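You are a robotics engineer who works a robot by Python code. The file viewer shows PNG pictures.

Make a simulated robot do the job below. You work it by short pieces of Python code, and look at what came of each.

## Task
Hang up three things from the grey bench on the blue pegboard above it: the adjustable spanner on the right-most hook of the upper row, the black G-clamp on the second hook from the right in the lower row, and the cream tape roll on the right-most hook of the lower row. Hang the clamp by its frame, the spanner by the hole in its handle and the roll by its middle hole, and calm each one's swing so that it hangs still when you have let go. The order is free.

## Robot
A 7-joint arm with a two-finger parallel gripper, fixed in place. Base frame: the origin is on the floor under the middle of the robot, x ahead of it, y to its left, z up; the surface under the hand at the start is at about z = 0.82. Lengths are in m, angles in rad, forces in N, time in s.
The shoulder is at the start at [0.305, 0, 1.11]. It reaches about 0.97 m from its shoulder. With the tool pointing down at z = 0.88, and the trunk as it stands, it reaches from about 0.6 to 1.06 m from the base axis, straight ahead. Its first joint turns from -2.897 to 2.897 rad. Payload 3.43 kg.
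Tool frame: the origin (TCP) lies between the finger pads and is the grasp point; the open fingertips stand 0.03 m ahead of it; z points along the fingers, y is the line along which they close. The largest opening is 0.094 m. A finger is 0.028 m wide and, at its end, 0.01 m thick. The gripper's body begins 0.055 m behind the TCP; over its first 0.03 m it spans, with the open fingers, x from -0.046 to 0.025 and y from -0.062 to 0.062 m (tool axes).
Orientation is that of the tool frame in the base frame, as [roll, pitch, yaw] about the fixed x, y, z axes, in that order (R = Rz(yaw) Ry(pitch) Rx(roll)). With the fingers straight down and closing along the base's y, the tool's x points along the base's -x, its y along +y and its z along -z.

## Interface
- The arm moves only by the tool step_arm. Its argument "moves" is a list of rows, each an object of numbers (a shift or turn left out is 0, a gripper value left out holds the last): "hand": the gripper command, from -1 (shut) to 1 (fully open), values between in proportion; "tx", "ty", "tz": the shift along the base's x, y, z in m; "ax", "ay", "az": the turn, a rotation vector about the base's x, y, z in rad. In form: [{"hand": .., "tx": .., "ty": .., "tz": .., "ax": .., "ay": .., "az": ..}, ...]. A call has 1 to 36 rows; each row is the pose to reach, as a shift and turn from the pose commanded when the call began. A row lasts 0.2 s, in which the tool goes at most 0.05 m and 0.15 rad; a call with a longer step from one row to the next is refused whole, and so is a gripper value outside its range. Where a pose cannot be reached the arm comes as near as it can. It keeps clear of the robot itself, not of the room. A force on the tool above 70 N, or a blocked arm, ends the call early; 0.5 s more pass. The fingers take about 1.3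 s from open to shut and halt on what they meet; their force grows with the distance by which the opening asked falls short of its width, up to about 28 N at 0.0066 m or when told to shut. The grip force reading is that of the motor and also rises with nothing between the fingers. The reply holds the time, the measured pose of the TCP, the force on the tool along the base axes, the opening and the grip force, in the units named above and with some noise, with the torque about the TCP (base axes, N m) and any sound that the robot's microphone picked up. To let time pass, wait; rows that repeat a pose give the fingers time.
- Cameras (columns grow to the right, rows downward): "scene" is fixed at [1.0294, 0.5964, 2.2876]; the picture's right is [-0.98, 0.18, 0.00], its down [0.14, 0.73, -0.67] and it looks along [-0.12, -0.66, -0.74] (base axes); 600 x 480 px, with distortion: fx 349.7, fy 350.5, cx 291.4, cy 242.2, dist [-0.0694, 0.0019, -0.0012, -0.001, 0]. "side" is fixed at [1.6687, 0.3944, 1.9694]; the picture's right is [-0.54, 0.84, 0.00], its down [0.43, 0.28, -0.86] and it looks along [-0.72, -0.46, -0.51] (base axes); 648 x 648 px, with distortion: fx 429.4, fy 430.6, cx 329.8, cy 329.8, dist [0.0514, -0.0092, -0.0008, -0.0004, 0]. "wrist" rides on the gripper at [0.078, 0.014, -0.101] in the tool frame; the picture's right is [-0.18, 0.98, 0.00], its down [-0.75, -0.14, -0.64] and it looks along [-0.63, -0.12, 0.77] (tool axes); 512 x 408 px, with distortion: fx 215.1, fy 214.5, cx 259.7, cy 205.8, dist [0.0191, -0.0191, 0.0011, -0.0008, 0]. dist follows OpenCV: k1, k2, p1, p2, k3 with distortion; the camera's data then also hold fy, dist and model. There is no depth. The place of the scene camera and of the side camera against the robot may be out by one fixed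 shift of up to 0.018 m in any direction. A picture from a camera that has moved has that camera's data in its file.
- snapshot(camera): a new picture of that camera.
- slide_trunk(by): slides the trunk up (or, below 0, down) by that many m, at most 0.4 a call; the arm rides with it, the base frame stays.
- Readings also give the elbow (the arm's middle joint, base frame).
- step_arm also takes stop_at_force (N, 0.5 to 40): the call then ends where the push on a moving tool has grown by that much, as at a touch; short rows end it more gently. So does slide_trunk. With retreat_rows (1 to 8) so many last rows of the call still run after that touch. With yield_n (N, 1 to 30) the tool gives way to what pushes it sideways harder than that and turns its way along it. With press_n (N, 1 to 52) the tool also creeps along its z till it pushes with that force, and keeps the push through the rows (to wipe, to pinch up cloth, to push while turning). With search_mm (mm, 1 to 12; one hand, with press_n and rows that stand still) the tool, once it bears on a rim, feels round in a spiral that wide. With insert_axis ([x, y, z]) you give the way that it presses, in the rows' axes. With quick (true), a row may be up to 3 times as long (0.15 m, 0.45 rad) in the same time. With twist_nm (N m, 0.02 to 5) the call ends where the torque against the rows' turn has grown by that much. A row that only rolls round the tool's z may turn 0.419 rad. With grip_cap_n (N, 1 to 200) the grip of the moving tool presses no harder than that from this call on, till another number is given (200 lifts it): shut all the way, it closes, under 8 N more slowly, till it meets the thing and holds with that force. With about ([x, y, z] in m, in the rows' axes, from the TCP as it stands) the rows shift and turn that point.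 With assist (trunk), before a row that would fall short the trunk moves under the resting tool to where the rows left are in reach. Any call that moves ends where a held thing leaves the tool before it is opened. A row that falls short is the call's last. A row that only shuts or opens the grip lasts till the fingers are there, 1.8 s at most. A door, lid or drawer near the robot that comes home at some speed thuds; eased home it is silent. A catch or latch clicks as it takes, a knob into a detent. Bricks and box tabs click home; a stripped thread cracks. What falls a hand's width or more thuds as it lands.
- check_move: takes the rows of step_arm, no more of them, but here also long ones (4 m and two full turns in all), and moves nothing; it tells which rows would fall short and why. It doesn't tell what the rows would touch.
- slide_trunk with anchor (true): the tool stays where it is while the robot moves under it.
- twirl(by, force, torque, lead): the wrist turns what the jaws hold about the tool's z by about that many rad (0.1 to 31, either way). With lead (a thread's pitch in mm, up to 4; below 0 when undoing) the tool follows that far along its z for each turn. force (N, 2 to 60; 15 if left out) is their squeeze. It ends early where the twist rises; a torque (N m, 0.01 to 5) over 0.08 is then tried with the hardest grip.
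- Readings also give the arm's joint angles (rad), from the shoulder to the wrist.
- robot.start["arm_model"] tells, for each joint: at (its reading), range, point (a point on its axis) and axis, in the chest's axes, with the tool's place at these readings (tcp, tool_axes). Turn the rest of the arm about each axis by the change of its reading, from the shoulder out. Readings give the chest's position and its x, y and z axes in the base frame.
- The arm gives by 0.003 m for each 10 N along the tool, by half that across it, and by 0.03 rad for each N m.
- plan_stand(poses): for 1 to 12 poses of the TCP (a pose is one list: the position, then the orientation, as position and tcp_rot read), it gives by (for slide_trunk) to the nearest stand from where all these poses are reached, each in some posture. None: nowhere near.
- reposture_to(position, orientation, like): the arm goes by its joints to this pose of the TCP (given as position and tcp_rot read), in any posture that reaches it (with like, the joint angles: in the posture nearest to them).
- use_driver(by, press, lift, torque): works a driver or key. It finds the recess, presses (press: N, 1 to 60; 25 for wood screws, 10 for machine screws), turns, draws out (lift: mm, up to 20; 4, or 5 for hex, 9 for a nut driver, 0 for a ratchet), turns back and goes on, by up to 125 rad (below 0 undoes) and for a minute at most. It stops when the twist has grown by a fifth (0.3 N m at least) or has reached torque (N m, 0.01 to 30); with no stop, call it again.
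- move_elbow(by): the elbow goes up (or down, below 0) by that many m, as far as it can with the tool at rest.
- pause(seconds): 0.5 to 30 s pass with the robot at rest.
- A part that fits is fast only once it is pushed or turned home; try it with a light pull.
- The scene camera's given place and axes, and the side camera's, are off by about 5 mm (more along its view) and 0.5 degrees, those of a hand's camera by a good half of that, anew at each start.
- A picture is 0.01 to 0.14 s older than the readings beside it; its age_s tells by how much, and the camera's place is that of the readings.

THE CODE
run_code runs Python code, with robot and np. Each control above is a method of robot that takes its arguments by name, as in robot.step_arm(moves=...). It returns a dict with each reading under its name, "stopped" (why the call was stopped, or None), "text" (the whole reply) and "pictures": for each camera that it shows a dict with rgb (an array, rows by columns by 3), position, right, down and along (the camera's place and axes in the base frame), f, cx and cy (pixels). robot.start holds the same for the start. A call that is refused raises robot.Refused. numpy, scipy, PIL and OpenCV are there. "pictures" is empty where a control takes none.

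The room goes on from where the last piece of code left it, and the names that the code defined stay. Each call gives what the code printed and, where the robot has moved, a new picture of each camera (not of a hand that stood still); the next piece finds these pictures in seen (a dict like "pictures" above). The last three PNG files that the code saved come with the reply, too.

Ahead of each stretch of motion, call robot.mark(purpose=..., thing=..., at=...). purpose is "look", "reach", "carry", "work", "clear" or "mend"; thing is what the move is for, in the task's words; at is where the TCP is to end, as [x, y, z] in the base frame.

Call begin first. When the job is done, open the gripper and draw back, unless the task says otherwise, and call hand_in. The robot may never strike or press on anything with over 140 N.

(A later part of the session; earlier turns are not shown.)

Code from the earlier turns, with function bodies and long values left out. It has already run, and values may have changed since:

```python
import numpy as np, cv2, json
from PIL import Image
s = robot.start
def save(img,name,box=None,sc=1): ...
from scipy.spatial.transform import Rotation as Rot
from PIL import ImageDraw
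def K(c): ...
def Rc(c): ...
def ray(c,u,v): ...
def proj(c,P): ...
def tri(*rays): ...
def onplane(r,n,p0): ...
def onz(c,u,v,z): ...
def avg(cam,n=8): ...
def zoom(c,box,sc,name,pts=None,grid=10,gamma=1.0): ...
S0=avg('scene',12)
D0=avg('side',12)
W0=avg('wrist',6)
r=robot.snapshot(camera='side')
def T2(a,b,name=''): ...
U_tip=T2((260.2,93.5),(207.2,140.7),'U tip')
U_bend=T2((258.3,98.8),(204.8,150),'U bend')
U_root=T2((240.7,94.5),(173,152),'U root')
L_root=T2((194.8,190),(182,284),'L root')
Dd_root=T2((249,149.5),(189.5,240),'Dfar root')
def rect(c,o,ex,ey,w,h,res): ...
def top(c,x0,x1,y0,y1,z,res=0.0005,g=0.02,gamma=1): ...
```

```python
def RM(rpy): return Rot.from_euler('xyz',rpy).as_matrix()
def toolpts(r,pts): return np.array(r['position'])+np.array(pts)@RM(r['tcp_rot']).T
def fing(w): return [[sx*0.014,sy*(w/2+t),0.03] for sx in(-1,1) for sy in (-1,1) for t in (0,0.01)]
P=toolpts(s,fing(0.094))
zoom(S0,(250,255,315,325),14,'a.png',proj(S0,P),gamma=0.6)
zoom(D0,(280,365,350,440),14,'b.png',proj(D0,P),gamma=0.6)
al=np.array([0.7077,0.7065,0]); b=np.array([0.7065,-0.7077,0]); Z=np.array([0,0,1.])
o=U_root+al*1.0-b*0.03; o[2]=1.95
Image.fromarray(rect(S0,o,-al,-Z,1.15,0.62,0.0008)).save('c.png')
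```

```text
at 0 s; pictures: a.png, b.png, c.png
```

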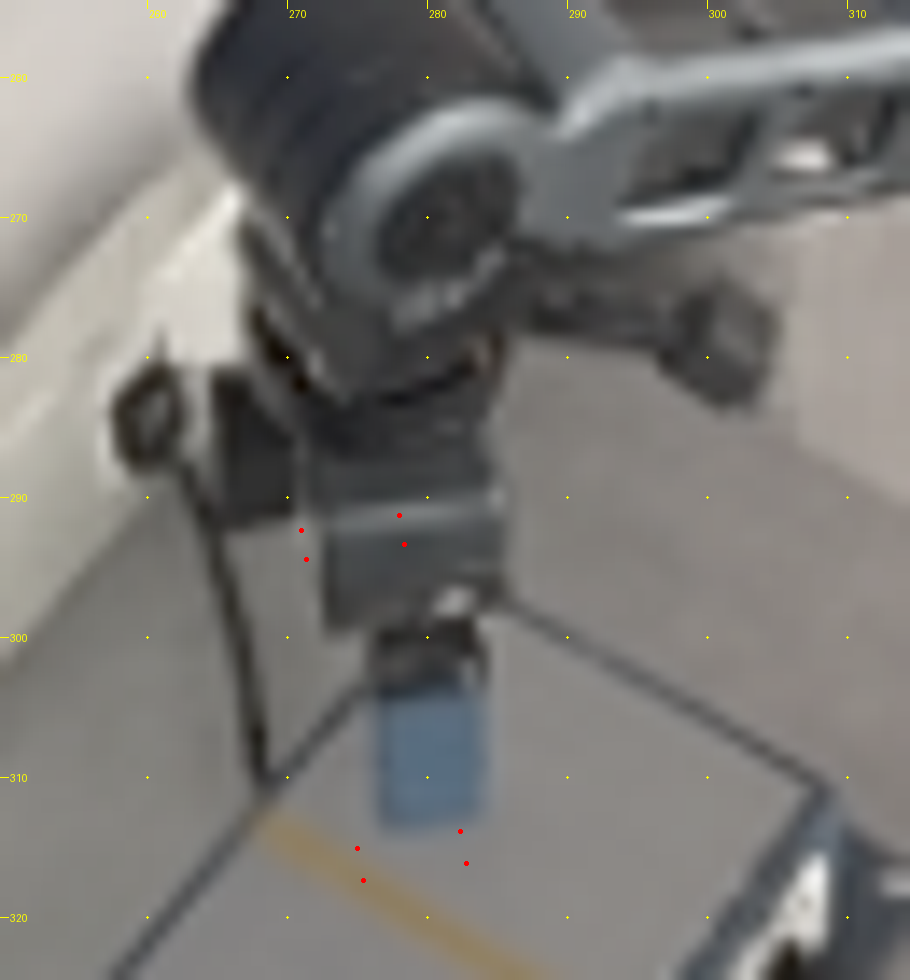

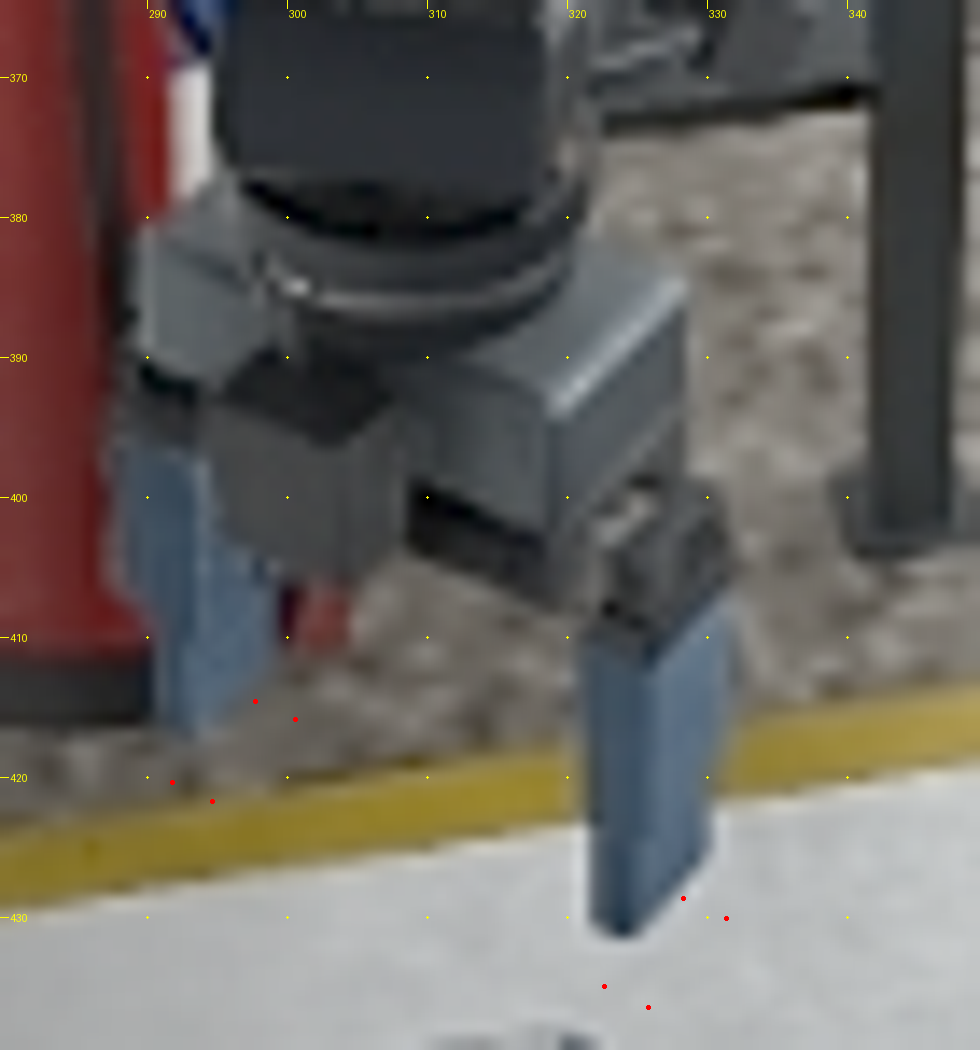

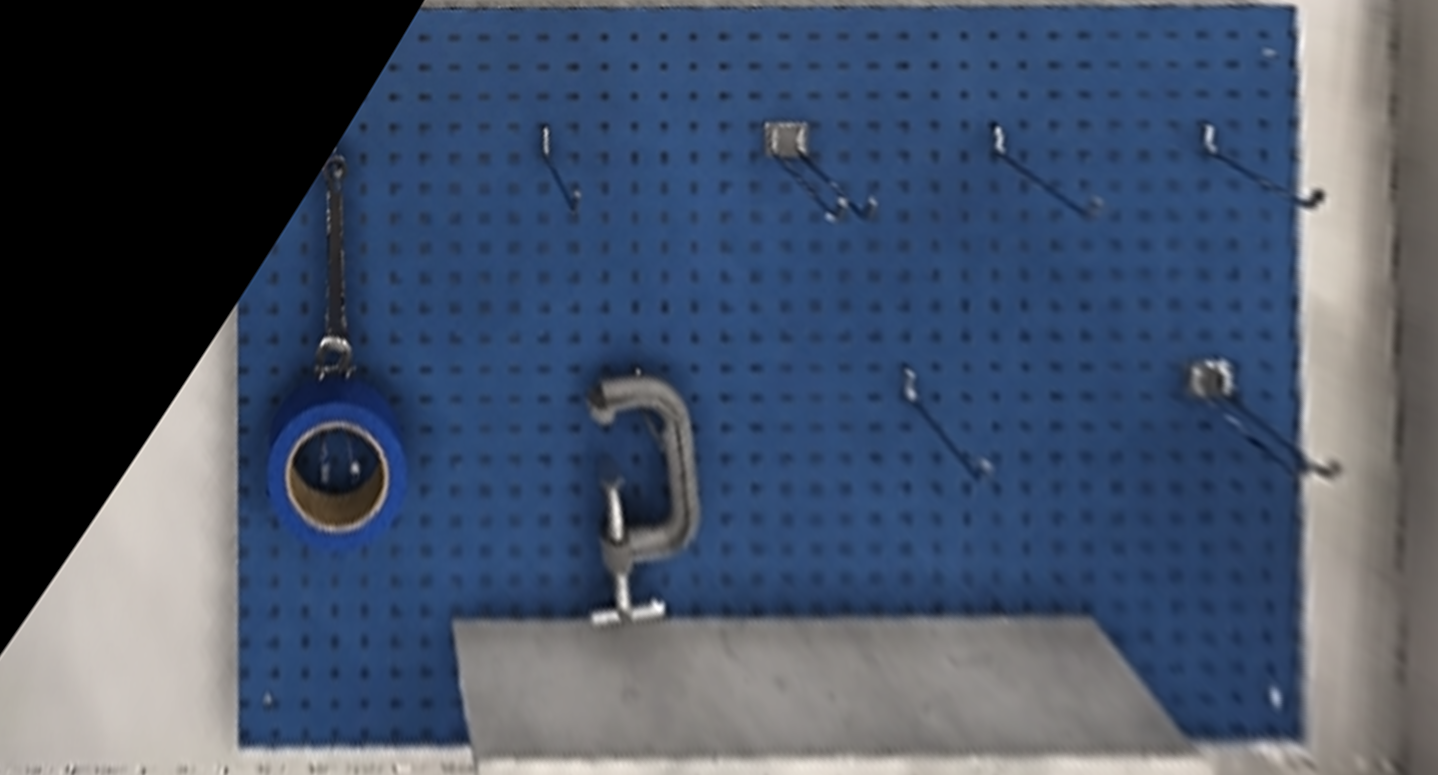

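```python
ft=T2((280,313.0),(326.3,428.3),'fingertip'); print('true',toolpts(s,[[0,0.052,0.03]]))
am=s['arm_model']; Q0=np.array(am['at']); PT=np.array(am['point']); AX=np.array(am['axis']); AX/=np.linalg.norm(AX,axis=1)[:,None]
RNG=np.array(am['range']); TCP0=np.array(am['tcp']); TA=np.array(am['tool_axes']).T
CH=np.array(s['chest position']); CA=np.array(s['chest axes']).T
def fk(q,h=0,full=False):
    R=np.eye(3);t=np.zeros(3);pts=[];axs=[]
    for i in range(7):
        pts.append(R@PT[i]+t);axs.append(R@AX[i])
        Ri=cv2.Rodrigues(AX[i]*(q[i]-Q0[i]))[0]
        t=t+R@(PT[i]-Ri@PT[i]);R=R@Ri
    p=CA@(R@TCP0+t)+CH+[0,0,h];Rr=CA@R@TA
    if full: return p,Rr,np.array(pts)@CA.T+CH+[0,0,h],np.array(axs)@CA.T
    return p,Rr
print(fk(Q0)); 
p,R,pts,axs=fk(np.array([0,np.pi/2,0,0,0,0,0]),0,True); print(p,R,pts,axs,sep='\n')
from scipy.optimize import least_squares
def ik(p,R,h,q0,w=0.003,margin=0.02):
    def f(q):
        pp,RR=fk(q,h); return np.r_[pp-p,0.3*cv2.Rodrigues(RR@R.T)[0].ravel(),w*(q-q0)]
    lo=RNG[:,0]+margin;hi=RNG[:,1]-margin
    r=least_squares(f,np.clip(q0,lo+1e-4,hi-1e-4),bounds=(lo,hi),max_nfev=60)
    return r.x,np.linalg.norm(r.fun[:6])
zoom(W0,(0,0,512,408),2.6,'a.png',proj(W0,P),grid=50,gamma=0.7)
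zoom(D0,(60,195,230,350),8,'b.png',gamma=0.8)
```

```text
fingertip [ 0.946  -0.0826  1.1401] [0.0001 0.0001]
true [[ 0.9513 -0.0768  1.1319]]
(array([ 0.9477, -0.1271,  1.1635]), array([[-1.    , -0.0002,  0.001 ],
       [-0.0002,  1.    ,  0.0003],
       [-0.001 ,  0.0003, -1.    ]]))
[1.2693 0.0005 1.1095]
[[-0.     -0.0002  1.    ]
 [ 0.0001  1.      0.0002]
 [-1.      0.0001 -0.    ]]
[[0.3044 0.0004 1.2096]
 [0.3044 0.0004 1.1096]
 [0.4252 0.0005 1.1096]
 [0.7072 0.0005 1.1486]
 [0.8214 0.0005 1.1096]
 [1.0643 0.0005 1.1096]
 [1.1343 0.0005 1.1096]]
[[-0.     -0.     -1.    ]
 [ 0.0001 -1.      0.    ]
 [ 1.      0.0001 -0.    ]
 [ 0.0001 -1.     -0.0001]
 [ 1.      0.0001 -0.    ]
 [ 0.0002 -1.     -0.0001]
 [ 1.      0.0002 -0.    ]]
at 0 s; pictures: a.png, b.png
```

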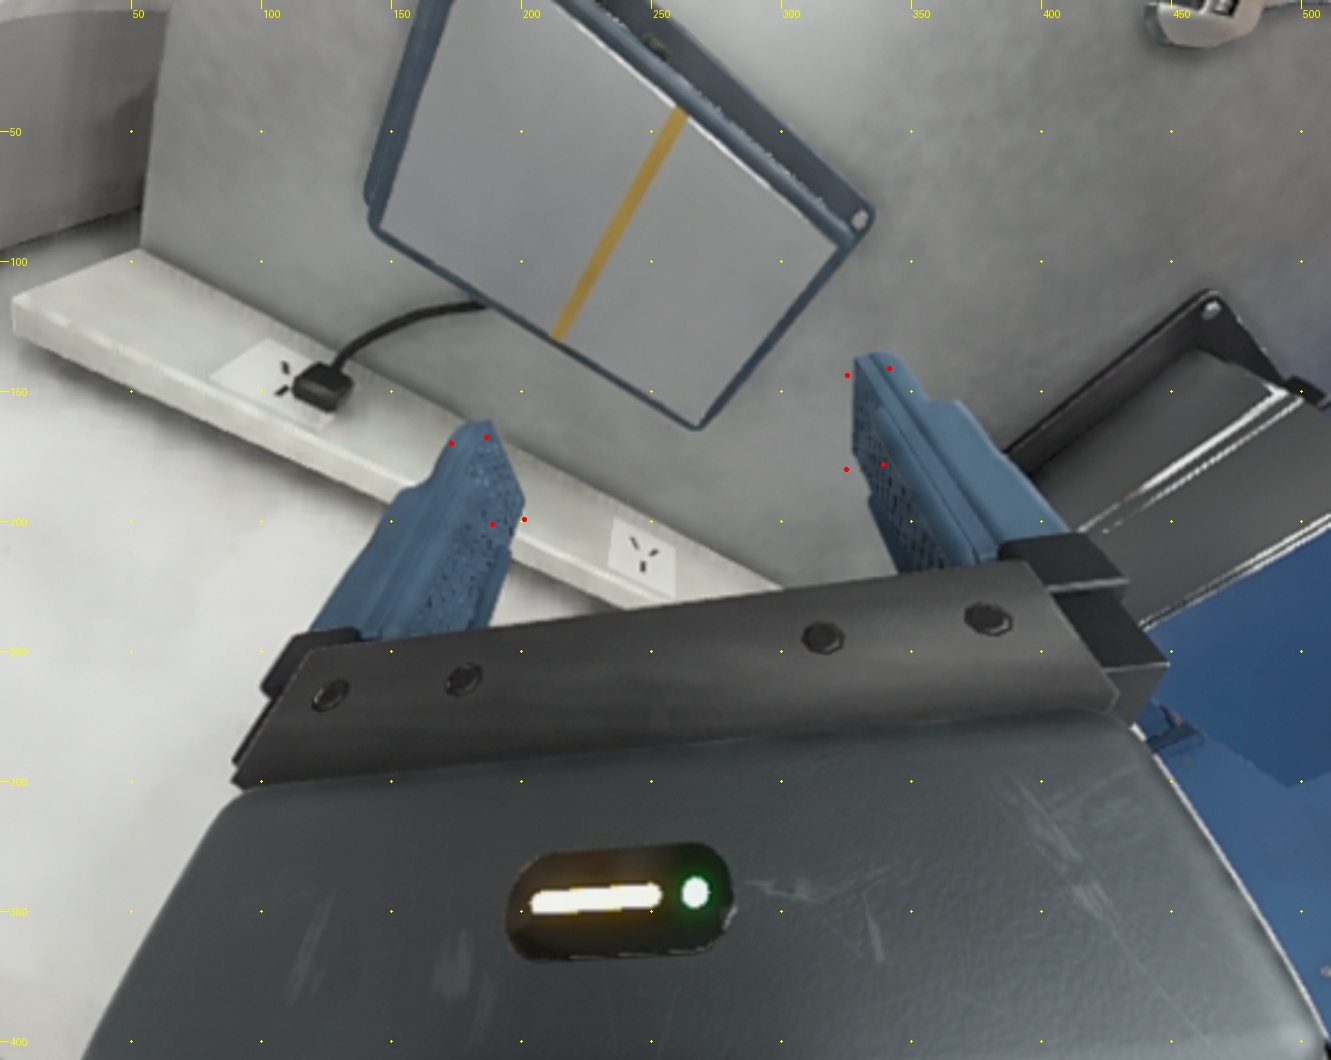

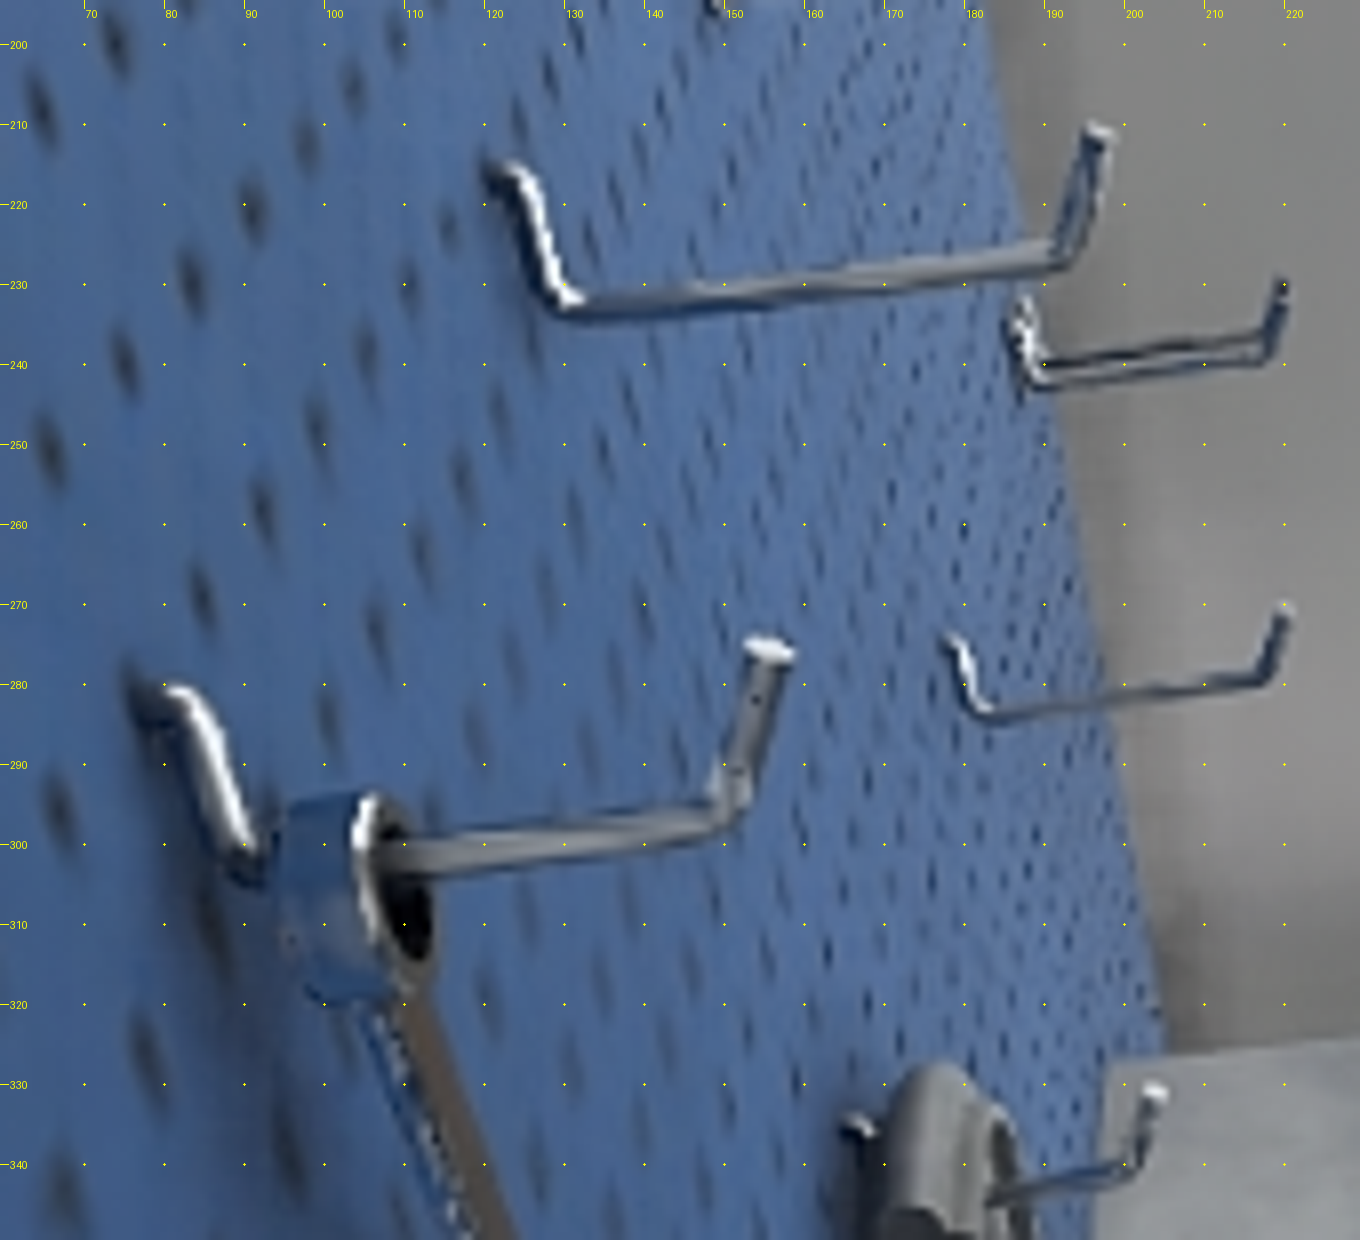

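```python
A_tip=T2((95.5,198),(196.6,210.8),'A tip')
def prof(c,uvs,ref):
    return np.array([[(ref-P)@b,(P-ref)[2]] for P in [onplane(ray(c,*uv),al,ref) for uv in uvs]])
pr=prof(D0,[(196.6,210.8),(192.6,226.2),(129.5,233.4),(125,216.5),(120,217)],A_tip); print(pr, np.degrees(np.arctan2(*(pr[0]-pr[1])[::-1])),np.degrees(np.arctan2(*(pr[1]-pr[2])[::-1])))
B_tip=onz(D0,155.7,275.7,A_tip[2])
pr=prof(D0,[(155.7,275.7),(150.2,296.5),(107,301.3),(152.6,275),(158.7,276.5),(130,296.3),(130,301.3)],B_tip); print(B_tip,pr, np.degrees(np.arctan2(*(pr[0]-pr[1])[::-1])),np.degrees(np.arctan2(*(pr[1]-pr[2])[::-1])))
pr=prof(D0,[(207.2,140.7),(204.8,150),(173,152.2)],U_tip); print(pr, np.degrees(np.arctan2(*(pr[0]-pr[1])[::-1])),np.degrees(np.arctan2(*(pr[1]-pr[2])[::-1])))
ims=[rect(D0,t+b*0.095+Z*0.015,-b,-Z,0.115,0.05,0.0001) for t in (B_tip,A_tip,U_tip)]
Image.fromarray(np.vstack(ims)).save('a.png')
top(D0,0.82,0.94,0.13,0.38,0.831,0.0002,0.01).save('b.png')
top(D0,0.58,0.82,0.05,0.21,0.833,0.0002,0.01,gamma=0.7).save('c.png')
```

```text
A tip [ 1.3273 -0.0102  1.8271] [0.0012 0.0012]
[[-0.0006  0.0011]
 [-0.008  -0.0167]
 [-0.0786 -0.0211]
 [-0.0788 -0.0016]
 [-0.0841 -0.0019]] 67.33151243716738 3.6095919944091293
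[1.4738 0.1017 1.8271] [[ 0.      0.    ]
 [-0.0078 -0.0178]
 [-0.0406 -0.0189]
 [-0.0022  0.0008]
 [ 0.0021 -0.0009]
 [-0.0229 -0.0161]
 [-0.0239 -0.0206]] 66.30137803956036 1.7830799020829624
[[-0.0002  0.0004]
 [-0.0083 -0.0184]
 [-0.0768 -0.0216]] 66.73491856427499 2.640587670983261
at 0 s; pictures: a.png, b.png, c.png
```

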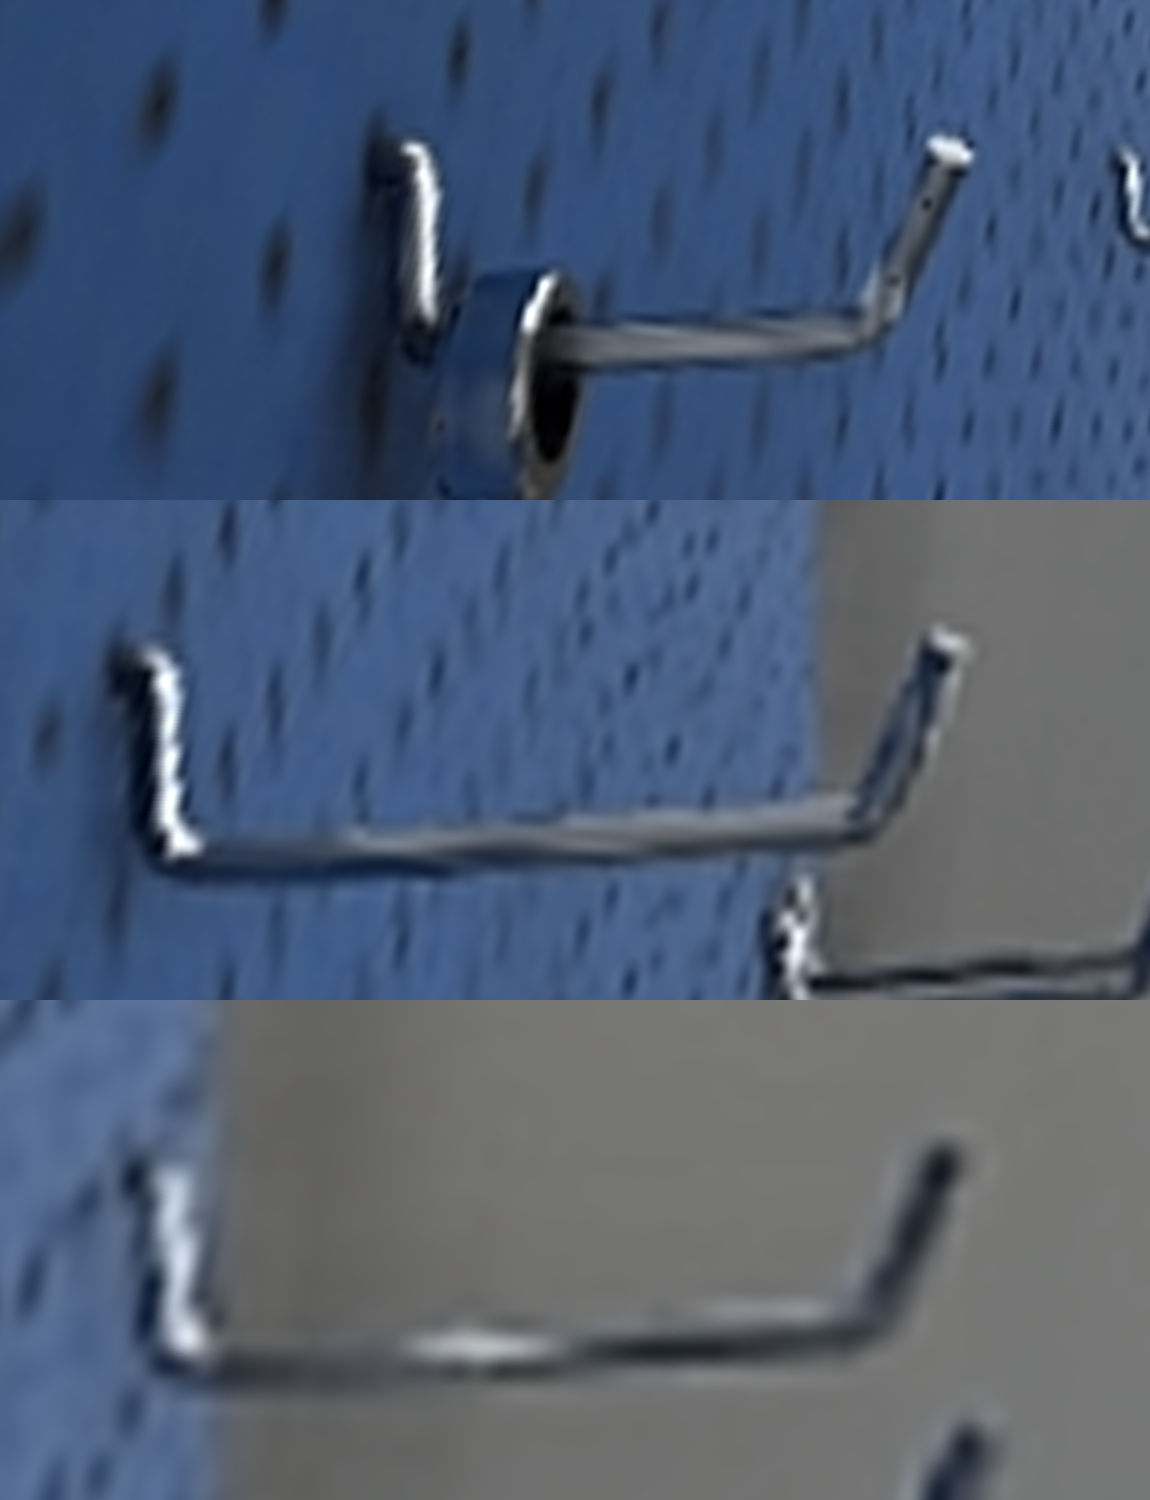

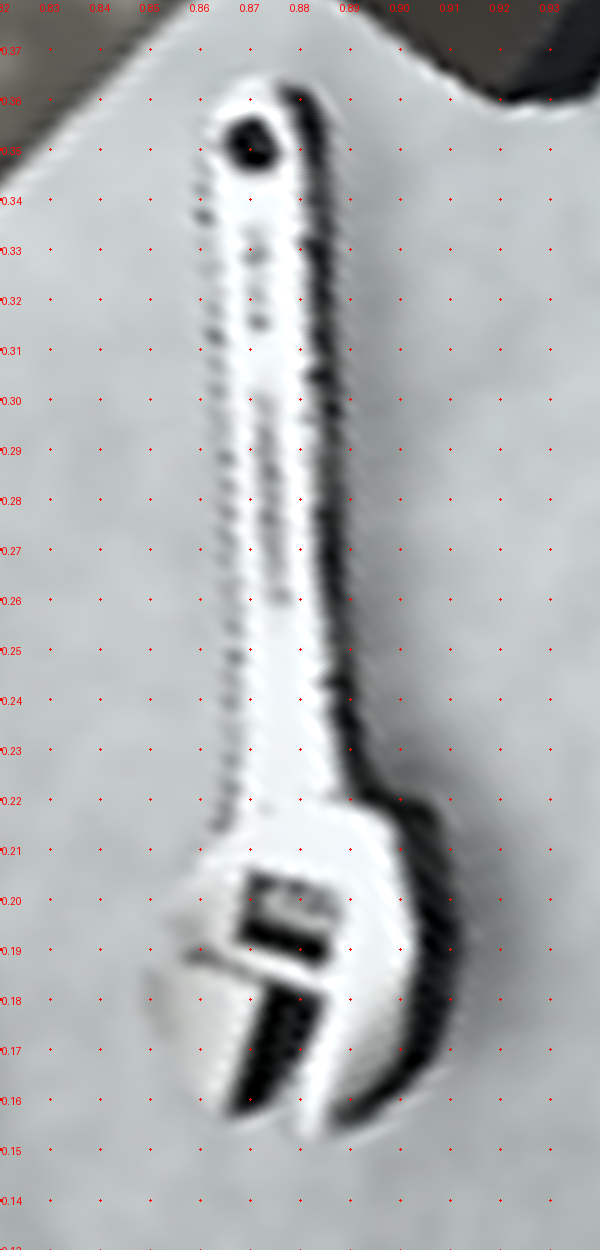

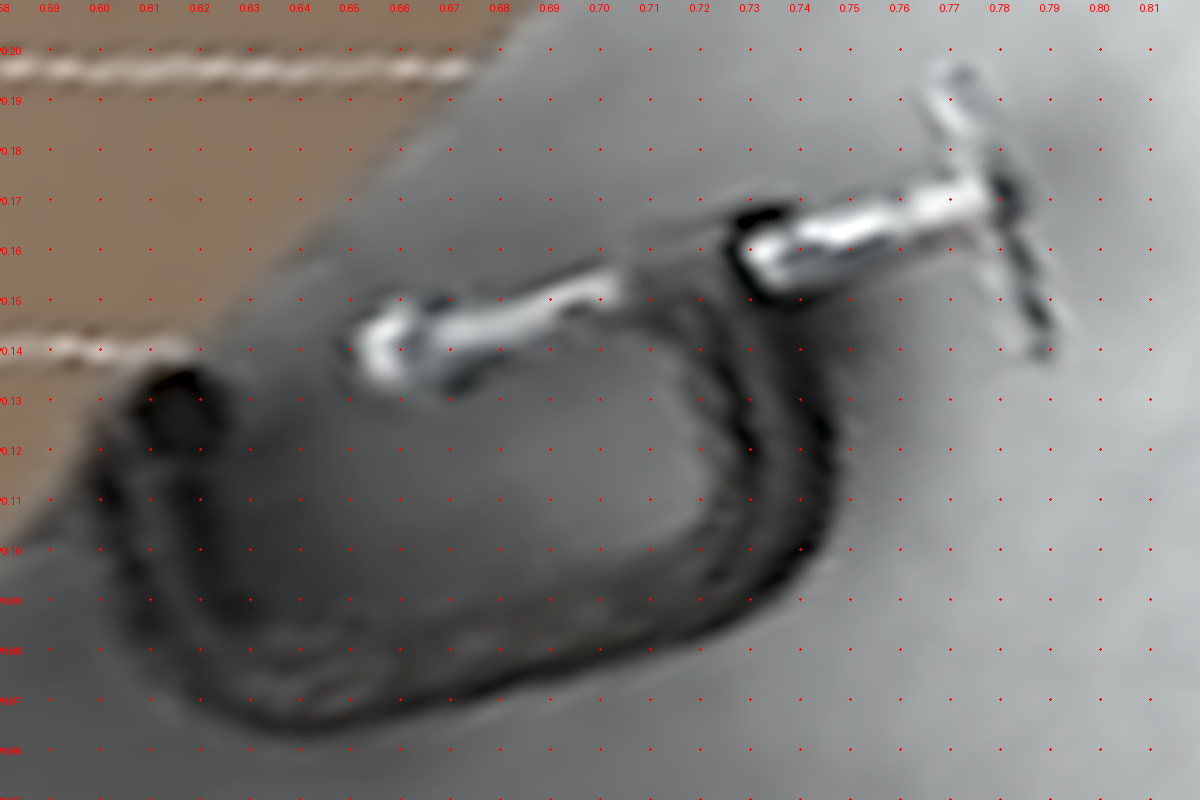

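```python
SH=np.array([0.005,0.006,-0.008])   # add to fixed-camera points
def rv(ax,deg): return Rot.from_rotvec(np.array(ax,float)/np.linalg.norm(ax)*np.radians(deg)).as_matrix()
def frame(x,z):
    z=np.array(z,float);z/=np.linalg.norm(z);x=np.array(x,float);x=x-z*(x@z);x/=np.linalg.norm(x);return np.c_[x,np.cross(z,x),z]
def Rdown(xdeg,lean=0):
    R=frame([np.cos(np.radians(xdeg)),np.sin(np.radians(xdeg)),0],-Z); return R@rv([0,1,0],lean)
def Rboard(rho,pitch=0):
    return rv(al,pitch)@frame(-Z,b)@rv([0,0,1],rho)
def rpy(R): return Rot.from_matrix(R).as_euler('xyz')
rng=np.random.default_rng(0)
def sols(p,R,h,n=30):
    out=[]
    for i in range(n):
        q,e=ik(p,R,h,rng.uniform(RNG[:,0],RNG[:,1])*[.3,1,.7,1,1,1,1],w=0.0005)
        if e<1e-3: out.append(q)
    out=np.array(out)
    return out[np.argsort(out[:,2])] if len(out) else out
np.set_printoptions(precision=2)
def sp_pose(hole,theta,lam=20,d=0.09,swing=0):
    Rs=rv(al,theta)@rv(b,swing)@frame(Z,b); R=Rs@rv([0,1,0],lam)
    return hole-Rs[:,0]*d-R[:,2]*0.028,R
K_={'clpick0':(np.array([0.70,0.093,0.85]),Rdown(195),0),
'clhang':(L_root+SH-b*0.065+al*0.03-Z*0.07,Rboard(180),0.26),
'tphang':(Dd_root+SH+al*0.0127-b*0.045-Z*0.08,Rboard(110),0.26),
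'sppick':(np.array([0.88,0.26,0.85]),Rdown(94,20),0.26),
'sp55':(*sp_pose(U_tip+SH+Z*0.008,55),0.26),
'sp0':(*sp_pose(U_bend+SH+b*0.02,0),0.26)}
for k,(p,R,h) in K_.items():
    print(k,p); print(sols(p,R,h,16))
np.set_printoptions(precision=4)
for k,(p,R,h) in K_.items():
    print(k,robot.plan_stand(poses=[list(map(float,p))+list(map(float,rpy(R)))])['text'])
```

```text
clpick0 [0.7  0.09 0.85]
[[ 0.62  2.03 -2.08  2.22 -1.46  0.91 -1.96]
 [ 0.65  1.97 -2.02  2.22 -1.49  0.98 -1.95]
 [ 0.71  1.83 -1.91  2.22 -1.56  1.15 -1.94]
 [ 0.77  1.59 -1.74  2.22  1.48 -1.42  1.19]
 [ 1.91 -1.08 -1.73  2.22 -1.25 -1.98 -1.14]
 [-2.35 -1.45  1.49  2.22 -1.72  1.58 -1.97]
 [-2.37 -1.07  1.74  2.22 -1.9   1.99 -2.07]
 [-1.22  1.65  1.78  2.22 -1.51 -1.35 -1.26]
 [-1.1   1.98  2.03  2.22 -1.66 -0.97 -1.26]]
clhang [ 1.15 -0.21  1.53]
[[ 0.52  1.84 -1.63  0.9  -2.84  1.18  1.44]
 [ 0.22  1.39 -0.33  0.9   2.45  1.05  0.78]
 [ 0.2   1.38 -0.28  0.9  -0.72 -1.04 -2.38]
 [-0.02  1.38  0.26  0.9   2.04  0.84  0.57]
 [-0.03  1.39  0.29  0.9   2.02  0.83  0.56]
 [-0.13  1.43  0.54  0.9  -1.3  -0.72 -2.64]
 [-0.24  1.52  0.87  0.9   1.55  0.56  0.47]
 [-0.24  1.53  0.89  0.9  -1.61 -0.55 -2.67]
 [-0.28  1.58  1.03  0.9   1.37  0.48  0.49]
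 [-0.29  1.6   1.08  0.9   1.32  0.46  0.5 ]
 [-0.33  1.93  1.84  0.9  -0.37  0.26  1.49]
 [-0.29  2.02  2.09  0.9  -0.89  0.33  1.8 ]
 [-0.27  2.05  2.16  0.9   2.14 -0.35 -1.28]]
tphang [ 0.96 -0.42  1.52]
[[ 1.2   2.14 -1.87  1.54  0.44 -0.99 -2.51]
 [ 1.23  1.83 -1.49  1.54 -2.84  1.12  0.25]
 [ 1.23  1.83 -1.49  1.54 -2.84  1.12  0.25]
 [ 0.68  1.13 -0.28  1.54 -0.24 -1.15  2.28]
 [ 0.57  1.11 -0.11  1.54  2.84  1.12 -0.98]
 [ 0.47  1.1   0.04  1.54  2.8   1.09 -1.09]
 [ 0.46  1.1   0.04  1.54 -0.35 -1.08  2.05]
 [ 0.33  1.12  0.25  1.54 -0.4  -1.03  1.9 ]
 [ 0.23  1.15  0.39  1.54 -0.44 -0.99  1.79]
 [ 0.02  1.27  0.73  1.54  2.63  0.87 -1.64]
 [-0.04  1.34  0.85  1.54  2.62  0.82 -1.75]
 [-2.05 -1.42  2.15  1.54  0.05 -1.2   2.88]]
sppick [0.88 0.26 0.85]
[[ 0.22  1.21 -1.93  1.08  1.69 -0.84  2.3 ]
 [ 0.26  0.96 -1.49  1.08  1.26 -1.12  2.26]
 [ 0.26  0.93 -1.44  1.08  1.21 -1.15  2.25]
 [ 0.23  0.83 -1.22  1.08 -2.09  1.26 -0.94]
 [ 2.29 -1.22 -1.18  1.08 -1.08 -1.24  1.03]
 [ 2.37 -1.35 -0.94  1.08 -1.31 -1.09  0.96]
 [ 2.41 -1.4  -0.84  1.08 -1.41 -1.02  0.94]
 [-0.11  0.59 -0.37  1.08  0.53 -1.51  1.94]
 [-0.44  0.58  0.23  1.08  0.22 -1.59  1.75]
 [-0.5   0.59  0.35  1.08  0.15 -1.59  1.71]
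 [-0.71  0.67  0.78  1.08 -0.1  -1.6   1.55]
 [-0.83  0.79  1.13  1.08 -0.35 -1.56  1.4 ]]
sp55 [ 0.87 -0.33  1.8 ]
[[ 0.76  2.14 -0.66  0.75  0.6  -1.81 -2.69]
 [ 0.76  2.14 -0.66  0.75 -2.54  1.81  0.46]
 [ 0.76  2.14 -0.66  0.75 -2.54  1.81  0.46]
 [ 0.76  2.14 -0.65  0.75  0.59 -1.81 -2.69]
 [ 0.75  2.14 -0.65  0.75  0.58 -1.81 -2.69]
 [ 0.65  2.09 -0.43  0.75  0.29 -1.86 -2.79]
 [ 0.63  2.08 -0.38  0.75  0.23 -1.87 -2.82]
 [ 0.48  2.05 -0.08  0.75 -0.19 -1.87 -2.98]
 [ 0.48  2.05 -0.08  0.75 -0.19 -1.87 -2.98]
 [ 0.39  2.05  0.1   0.75  2.72  1.84  0.07]
 [ 0.2   2.1   0.47  0.75  2.22  1.72 -0.08]
 [ 0.17  2.11  0.54  0.75  2.14  1.69 -0.1 ]
 [ 0.12  2.14  0.65  0.75  2.    1.64 -0.13]
 [ 0.12  2.14  0.66  0.75  1.99  1.64 -0.13]
 [ 0.12  2.14  0.66  0.75  1.99  1.64 -0.13]]
sp0 [ 0.94 -0.4   1.71]
[[ 1.11  1.71 -1.03  1.43 -0.04 -1.06 -2.02]
 [ 0.9   1.48 -0.64  1.43 -0.2  -1.02 -2.42]
 [ 0.84  1.44 -0.54  1.43 -0.23 -1.   -2.51]
 [ 0.71  1.38 -0.33  1.43 -0.3  -0.96 -2.7 ]
 [ 0.53  1.34 -0.08  1.43 -0.36 -0.89 -2.93]
 [ 0.5   1.34 -0.02  1.43 -0.37 -0.88 -2.98]
 [ 0.44  1.34  0.06  1.43  2.75  0.86  0.08]
 [ 0.13  1.44  0.53  1.43 -0.43 -0.71  2.76]]
clpick0 by: 0.0
solution.py:74: UserWarning: Gimbal lock detected. Setting third angle to zero since it is not possible to uniquely determine all angles.
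clhang by: None
tphang by: 0.2
sppick by: 0.0
sp55 by: None
sp0 by: 0.2
at 0 s; pictures: scene, wrist, side
```

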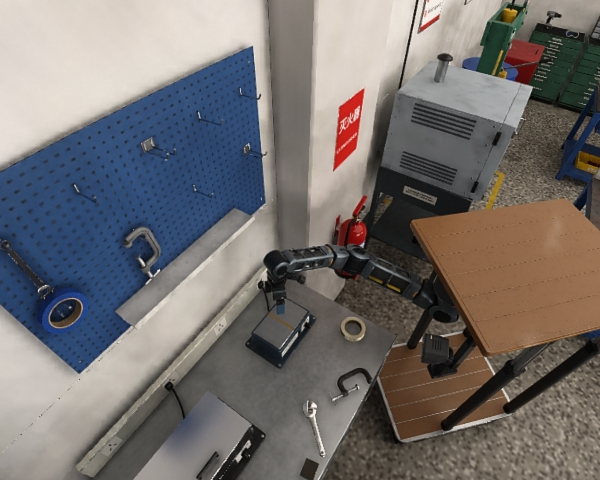

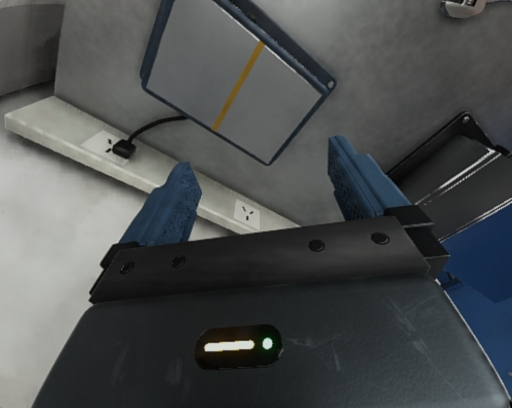

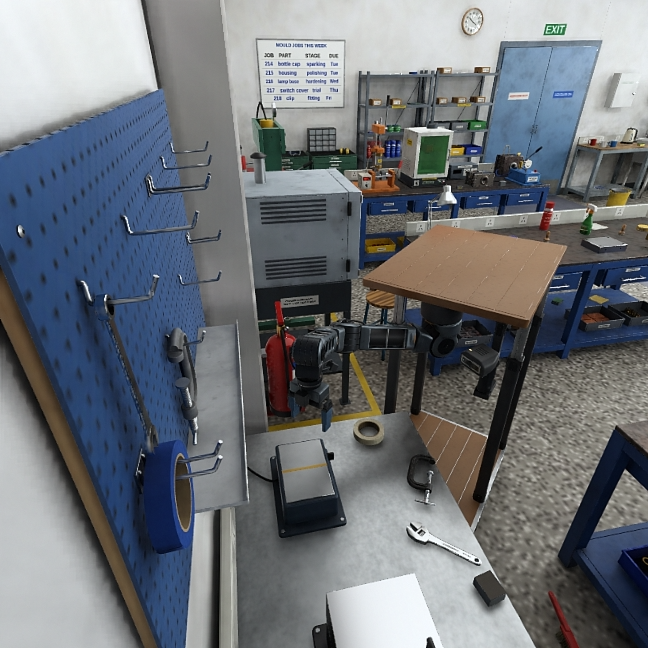

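```python
import warnings; warnings.filterwarnings('ignore')
def ps(*poses): return robot.plan_stand(poses=[list(map(float,p))+list(map(float,rpy(R))) for p,R in poses])['text']
pc=K_['clhang'][0]
for rho in (0,90,170,180,190,270):
    print('cl',rho,[ps((pc,Rboard(rho,pt))) for pt in (-15,-3,3)])
for lam in (0,15,25):
    print('sp',lam,[(th,ps(sp_pose(U_tip+SH+Z*0.008,th,lam))) for th in (20,30,40,45,50,55)])
def row(p,R,p0,R0,hand=None):
    a=Rot.from_matrix(R@R0.T).as_rotvec(); d=p-p0
    r=dict(tx=float(d[0]),ty=float(d[1]),tz=float(d[2]),ax=float(a[0]),ay=float(a[1]),az=float(a[2]))
    if hand is not None: r['hand']=float(hand)
    return r
p0=np.array(s['position']);R0=RM(s['tcp_rot'])
for k in K_:
    print(k,robot.check_move(moves=[row(*K_[k][:2],p0,R0)])['text'])
```

```text
cl 0 ['by: 0.2', 'by: None', 'by: None']
cl 90 ['by: 0.2', 'by: None', 'by: None']
cl 170 ['by: 0.2', 'by: None', 'by: None']
cl 180 ['by: 0.2', 'by: None', 'by: None']
cl 190 ['by: 0.2', 'by: None', 'by: None']
cl 270 ['by: 0.2', 'by: None', 'by: None']
sp 0 [(20, 'by: 0.2'), (30, 'by: None'), (40, 'by: None'), (45, 'by: None'), (50, 'by: None'), (55, 'by: None')]
sp 15 [(20, 'by: 0.2'), (30, 'by: 0.2'), (40, 'by: None'), (45, 'by: None'), (50, 'by: None'), (55, 'by: None')]
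sp 25 [(20, 'by: 0.2'), (30, 'by: 0.2'), (40, 'by: 0.2'), (45, 'by: 0.2'), (50, 'by: None'), (55, 'by: None')]
clpick0 every row is in reach
clhang would fall short: row 1 (row 1: joint 6 at its end (1 is at the shoulder); short by 0.348 m and 2.147 rad; the last pose is in reach with the trunk moved by 0.15 m; with assist the robot looks for a place from which the rows are in reach)
tphang every row is in reach
sppick every row is in reach
sp55 would fall short: row 1 (row 1: the arm would meet the robot's body; short by 0.587 m and 2.164 rad; no clear posture reaches the last pose from here; with assist the robot looks for a place from which the rows are in reach)
sp0 would fall short: row 1 (row 1: the arm would meet the robot's body; short by 0.537 m and 2.391 rad; the last pose is in reach with the trunk moved by 0.1 m; with assist the robot looks for a place from which the rows are in reach)
at 0 s; pictures: scene, wrist, side
```

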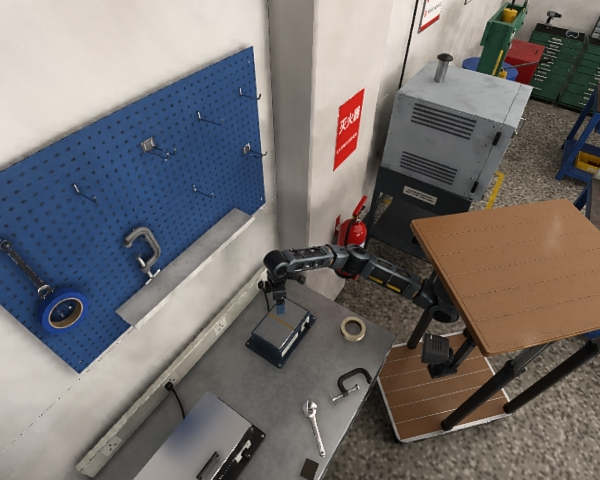

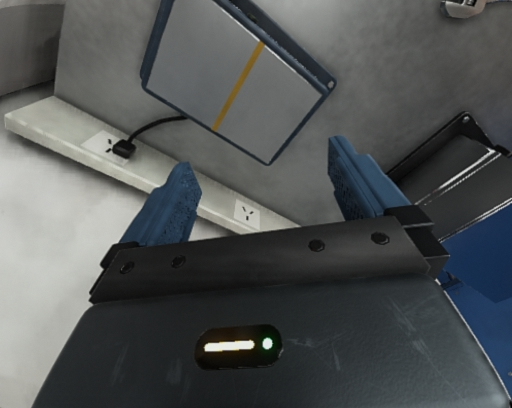

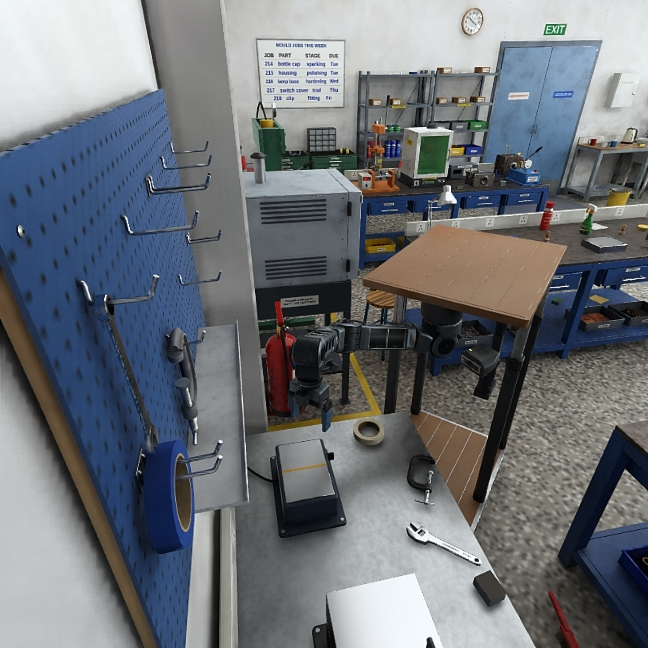

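```python
def chk(poses,dz=0,p0=None,R0=None):
    p0=CP if p0 is None else p0; R0=CR if R0 is None else R0
    try: return robot.check_move(moves=[row(x[0]-Z*dz,x[1],p0,R0) for x in poses])['text']
    except robot.Refused as e: return 'REF '+str(e)
CP=p0.copy();CR=R0.copy()
for lam in (15,20,25):
  for th in (45,50,55,60):
    p,R=sp_pose(U_tip+SH+Z*0.008,th,lam)
    print(lam,th,chk([(p,R@rv(Z,180))],0.26))
for sg in (1,-1):
    print('cl',sg,chk([(pc,Rboard(0)),(pc,Rboard(sg*90)),(pc,Rboard(sg*160)),(pc,Rboard(sg*180)),(pc,Rboard(sg*200))],0.26))
    p,R=sp_pose(U_tip+SH+Z*0.008,50,20)
    print('sp',sg,chk([(p,R@rv(Z,180)),(p,R@rv(Z,180+sg*90)),(p,R@rv(Z,180+sg*160)),(p,R),sp_pose(U_bend+SH,30),sp_pose(U_bend+SH+b*0.02,0)],0.26))
```

```text
15 45 every row is in reach
15 50 would fall short: row 1 (row 1: the arm would meet the robot's body; short by 0.094 m and 0.279 rad; the last pose is in reach with the trunk moved by 0.05 m; with assist the robot looks for a place from which the rows are in reach)
15 55 would fall short: row 1 (row 1: the arm would meet the robot's body; short by 0.144 m and 0.384 rad; the last pose is in reach with the trunk moved by 0.1 m; with assist the robot looks for a place from which the rows are in reach)
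15 60 would fall short: row 1 (row 1: the arm would meet the robot's body; short by 0.194 m and 0.489 rad; the last pose is in reach with the trunk moved by 0.1 m; with assist the robot looks for a place from which the rows are in reach)
20 45 every row is in reach
20 50 would fall short: row 1 (row 1: the arm would meet the robot's body; short by 0.022 m and 0.07 rad; another posture of the arm reaches the last pose; with assist the robot looks for a place from which the rows are in reach)
20 55 would fall short: row 1 (row 1: the arm would meet the robot's body; short by 0.12 m and 0.349 rad; another posture of the arm reaches the last pose; with assist the robot looks for a place from which the rows are in reach)
20 60 would fall short: row 1 (row 1: the arm would meet the robot's body; short by 0.158 m and 0.419 rad; the last pose is in reach with the trunk moved by 0.1 m; with assist the robot looks for a place from which the rows are in reach)
25 45 every row is in reach
25 50 every row is in reach
25 55 would fall short: row 1 (row 1: the arm would meet the robot's body; short by 0.035 m and 0.105 rad; another posture of the arm reaches the last pose; with assist the robot looks for a place from which the rows are in reach)
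25 60 would fall short: row 1 (row 1: the arm would meet the robot's body; short by 0.12 m and 0.349 rad; the last pose is in reach with the trunk moved by 0.05 m; with assist the robot looks for a place from which the rows are in reach)
cl 1 would fall short: row 3, 4, 5 (row 3: the arm is stretched; short by 0.001 m and 3.665 rad; another posture of the arm reaches the last pose; with assist the robot looks for a place from which the rows are in reach)
sp 1 would fall short: row 1, 3 (row 1: the arm would meet the robot's body; short by 0.022 m and 0.07 rad; another posture of the arm reaches the last pose; with assist the robot looks for a place from which the rows are in reach)
cl -1 every row is in reach
sp -1 would fall short: row 1 (row 1: the arm would meet the robot's body; short by 0.022 m and 0.07 rad; another posture of the arm reaches the last pose; with assist the robot looks for a place from which the rows are in reach)
at 0 s; pictures: scene, wrist, side
```

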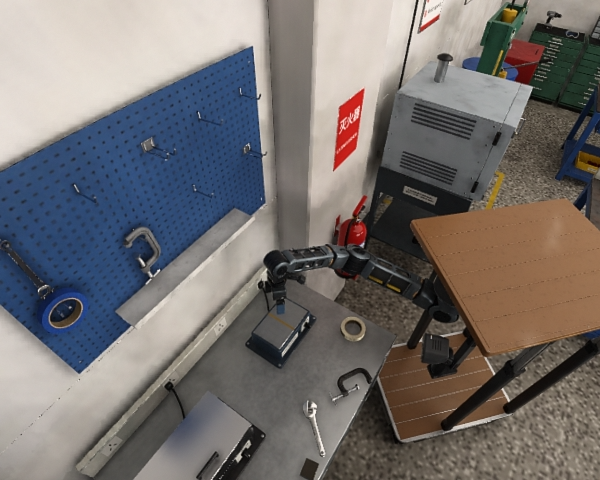

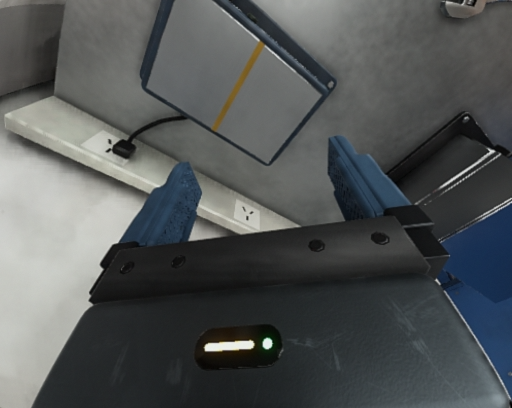

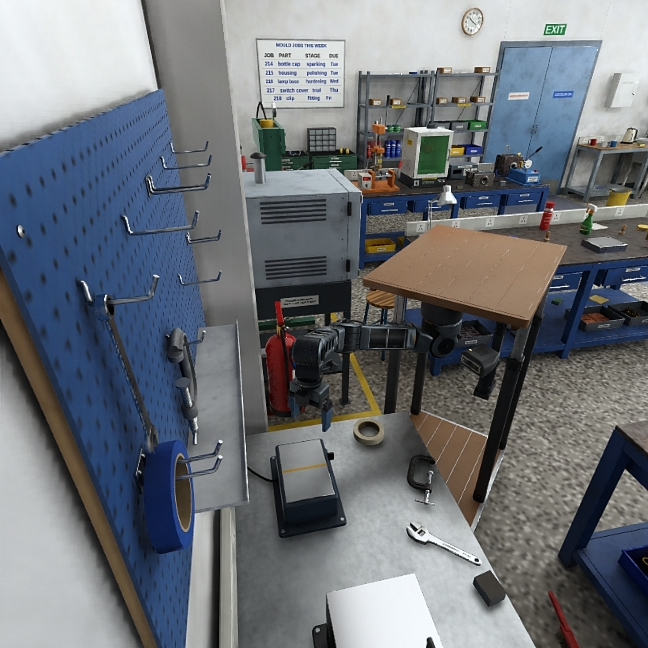

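```python
from scipy.spatial.transform import Slerp
from scipy.ndimage import gaussian_filter1d
HAND=1.0; LOG=[]; LAST=s
def hw(w): return float(np.clip(w/0.094*2-1,-1,1))
def path(wps,v=0.045,w=0.135,n=None,blend=0.08,start=None):
    P=[CP if start is None else start[0]]+[np.array(x[0],float) for x in wps]; Rs=[CR if start is None else start[1]]+[x[1] for x in wps]
    L=[max(np.linalg.norm(P[i+1]-P[i])/v,Rot.from_matrix(Rs[i+1]@Rs[i].T).magnitude()/w,1e-6) for i in range(len(wps))]
    T=np.r_[0,np.cumsum(L)];N=600;t=np.linspace(0,T[-1],N)
    X=np.c_[tuple(np.interp(t,T,np.array(P)[:,k]) for k in range(3))]
    Q=Slerp(T,Rot.from_matrix(Rs))(np.clip(t,0,T[-1])).as_quat()
    for i in range(1,N):
        if Q[i]@Q[i-1]<0:Q[i]*=-1
    Y=np.c_[X,Q]
    if len(wps)>1 and blend:
        E=np.r_[2*Y[0]-Y[:0:-1],Y,2*Y[-1]-Y[-2::-1]];Y=gaussian_filter1d(E,blend*N,axis=0)[N-1:2*N-1]
    if n is None: n=max(3,int(np.ceil(T[-1]+2.5)))
    ramp=min(2.5,n/2);u=np.linspace(0,n,n*50+1);vel=np.clip(np.minimum(u,n-u)/ramp,0,1);sv=np.cumsum(vel);sv=(sv/sv[-1])[50::50]
    Yi=np.c_[tuple(np.interp(sv,np.linspace(0,1,N),Y[:,k]) for k in range(7))]
    return [(y[:3],Rot.from_quat(y[3:]).as_matrix()) for y in Yi]
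def show(r):
    print('t',r['time_s'],'pos',r['position'],'err mm',np.round((np.array(r['position'])-CP)*1e3,1),'rot err deg',np.round(np.degrees(Rot.from_matrix(RM(r['tcp_rot'])@CR.T).as_rotvec()),2),'F',r['wrist_force'],'T',r['ft_torque'],'w',r['gripper_width'],r['gripper_force'],'q',r['joint angles'],'trunk',r['trunk travel left (down, up)'],'STOP',r['stopped'])
    ex=[l for l in r['text'].split('\n') if l.split(':')[0] not in s]
    if ex: print(ex)
def run(poses,hand=None,**kw):
    global CP,CR,HAND,LAST
    n=len(poses)
    hs=[None]*n if hand is None else (list(hand) if hasattr(hand,'__len__') else [hand]*n)
    r=robot.step_arm(moves=[row(p,R,CP,CR,h) for (p,R),h in zip(poses,hs)],**kw)
    if r['stopped'] is None and np.linalg.norm(np.array(r['position'])-poses[-1][0])<0.008: CP,CR=poses[-1][0].copy(),poses[-1][1].copy()
    else: print('RESYNC'); CP,CR=np.array(r['position']),RM(r['tcp_rot'])
    LAST=r;LOG.append(r);show(r);return r
def mark(pu,th,at): robot.mark(purpose=pu,thing=th,at=[float(x) for x in at])
T2((234.3,207.3),(198,327.5),'shelf')
g=np.array([0.695,0.093,0.85]); Rg=Rdown(194.5)
pp=path([(g+Z*0.17+np.array([0.02,-0.02,0]),Rg),(g+Z*0.09,Rg)]); print(len(pp),chk(pp))
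mark('reach','black G-clamp',g)
r=run(pp,hand=hw(0.052))
W1=avg('wrist',6);S1=avg('scene',6);D1=avg('side',6);r1=r
zoom(W1,(0,0,512,408),2.6,'a.png',proj(W1,toolpts(r,fing(r['gripper_width']))),grid=50,gamma=0.7)
top(W1,0.58,0.82,0.03,0.21,0.826,0.0002,0.01,gamma=0.7).save('b.png')
```

```text
shelf [ 1.0604 -0.3935  1.4141] [0.0004 0.0004]
12 every row is in reach
t 3.6 pos [0.6949, 0.0943, 0.9425] err mm [-0.1  1.3  2.5] rot err deg [0.2  0.05 0.03] F [-1.0, 0.0, 0.4] T [-0.02, 0.0, -0.01] w 0.0516 0.1 q [0.789, 1.649, -1.501, 2.25, 1.677, -1.573, 1.211] trunk [-0.225, 0.265] STOP None
["joints allow a turn about the tool's z of: [1.745, -4.189]"]
at 4 s; pictures: scene, wrist, side, a.png, b.png
```

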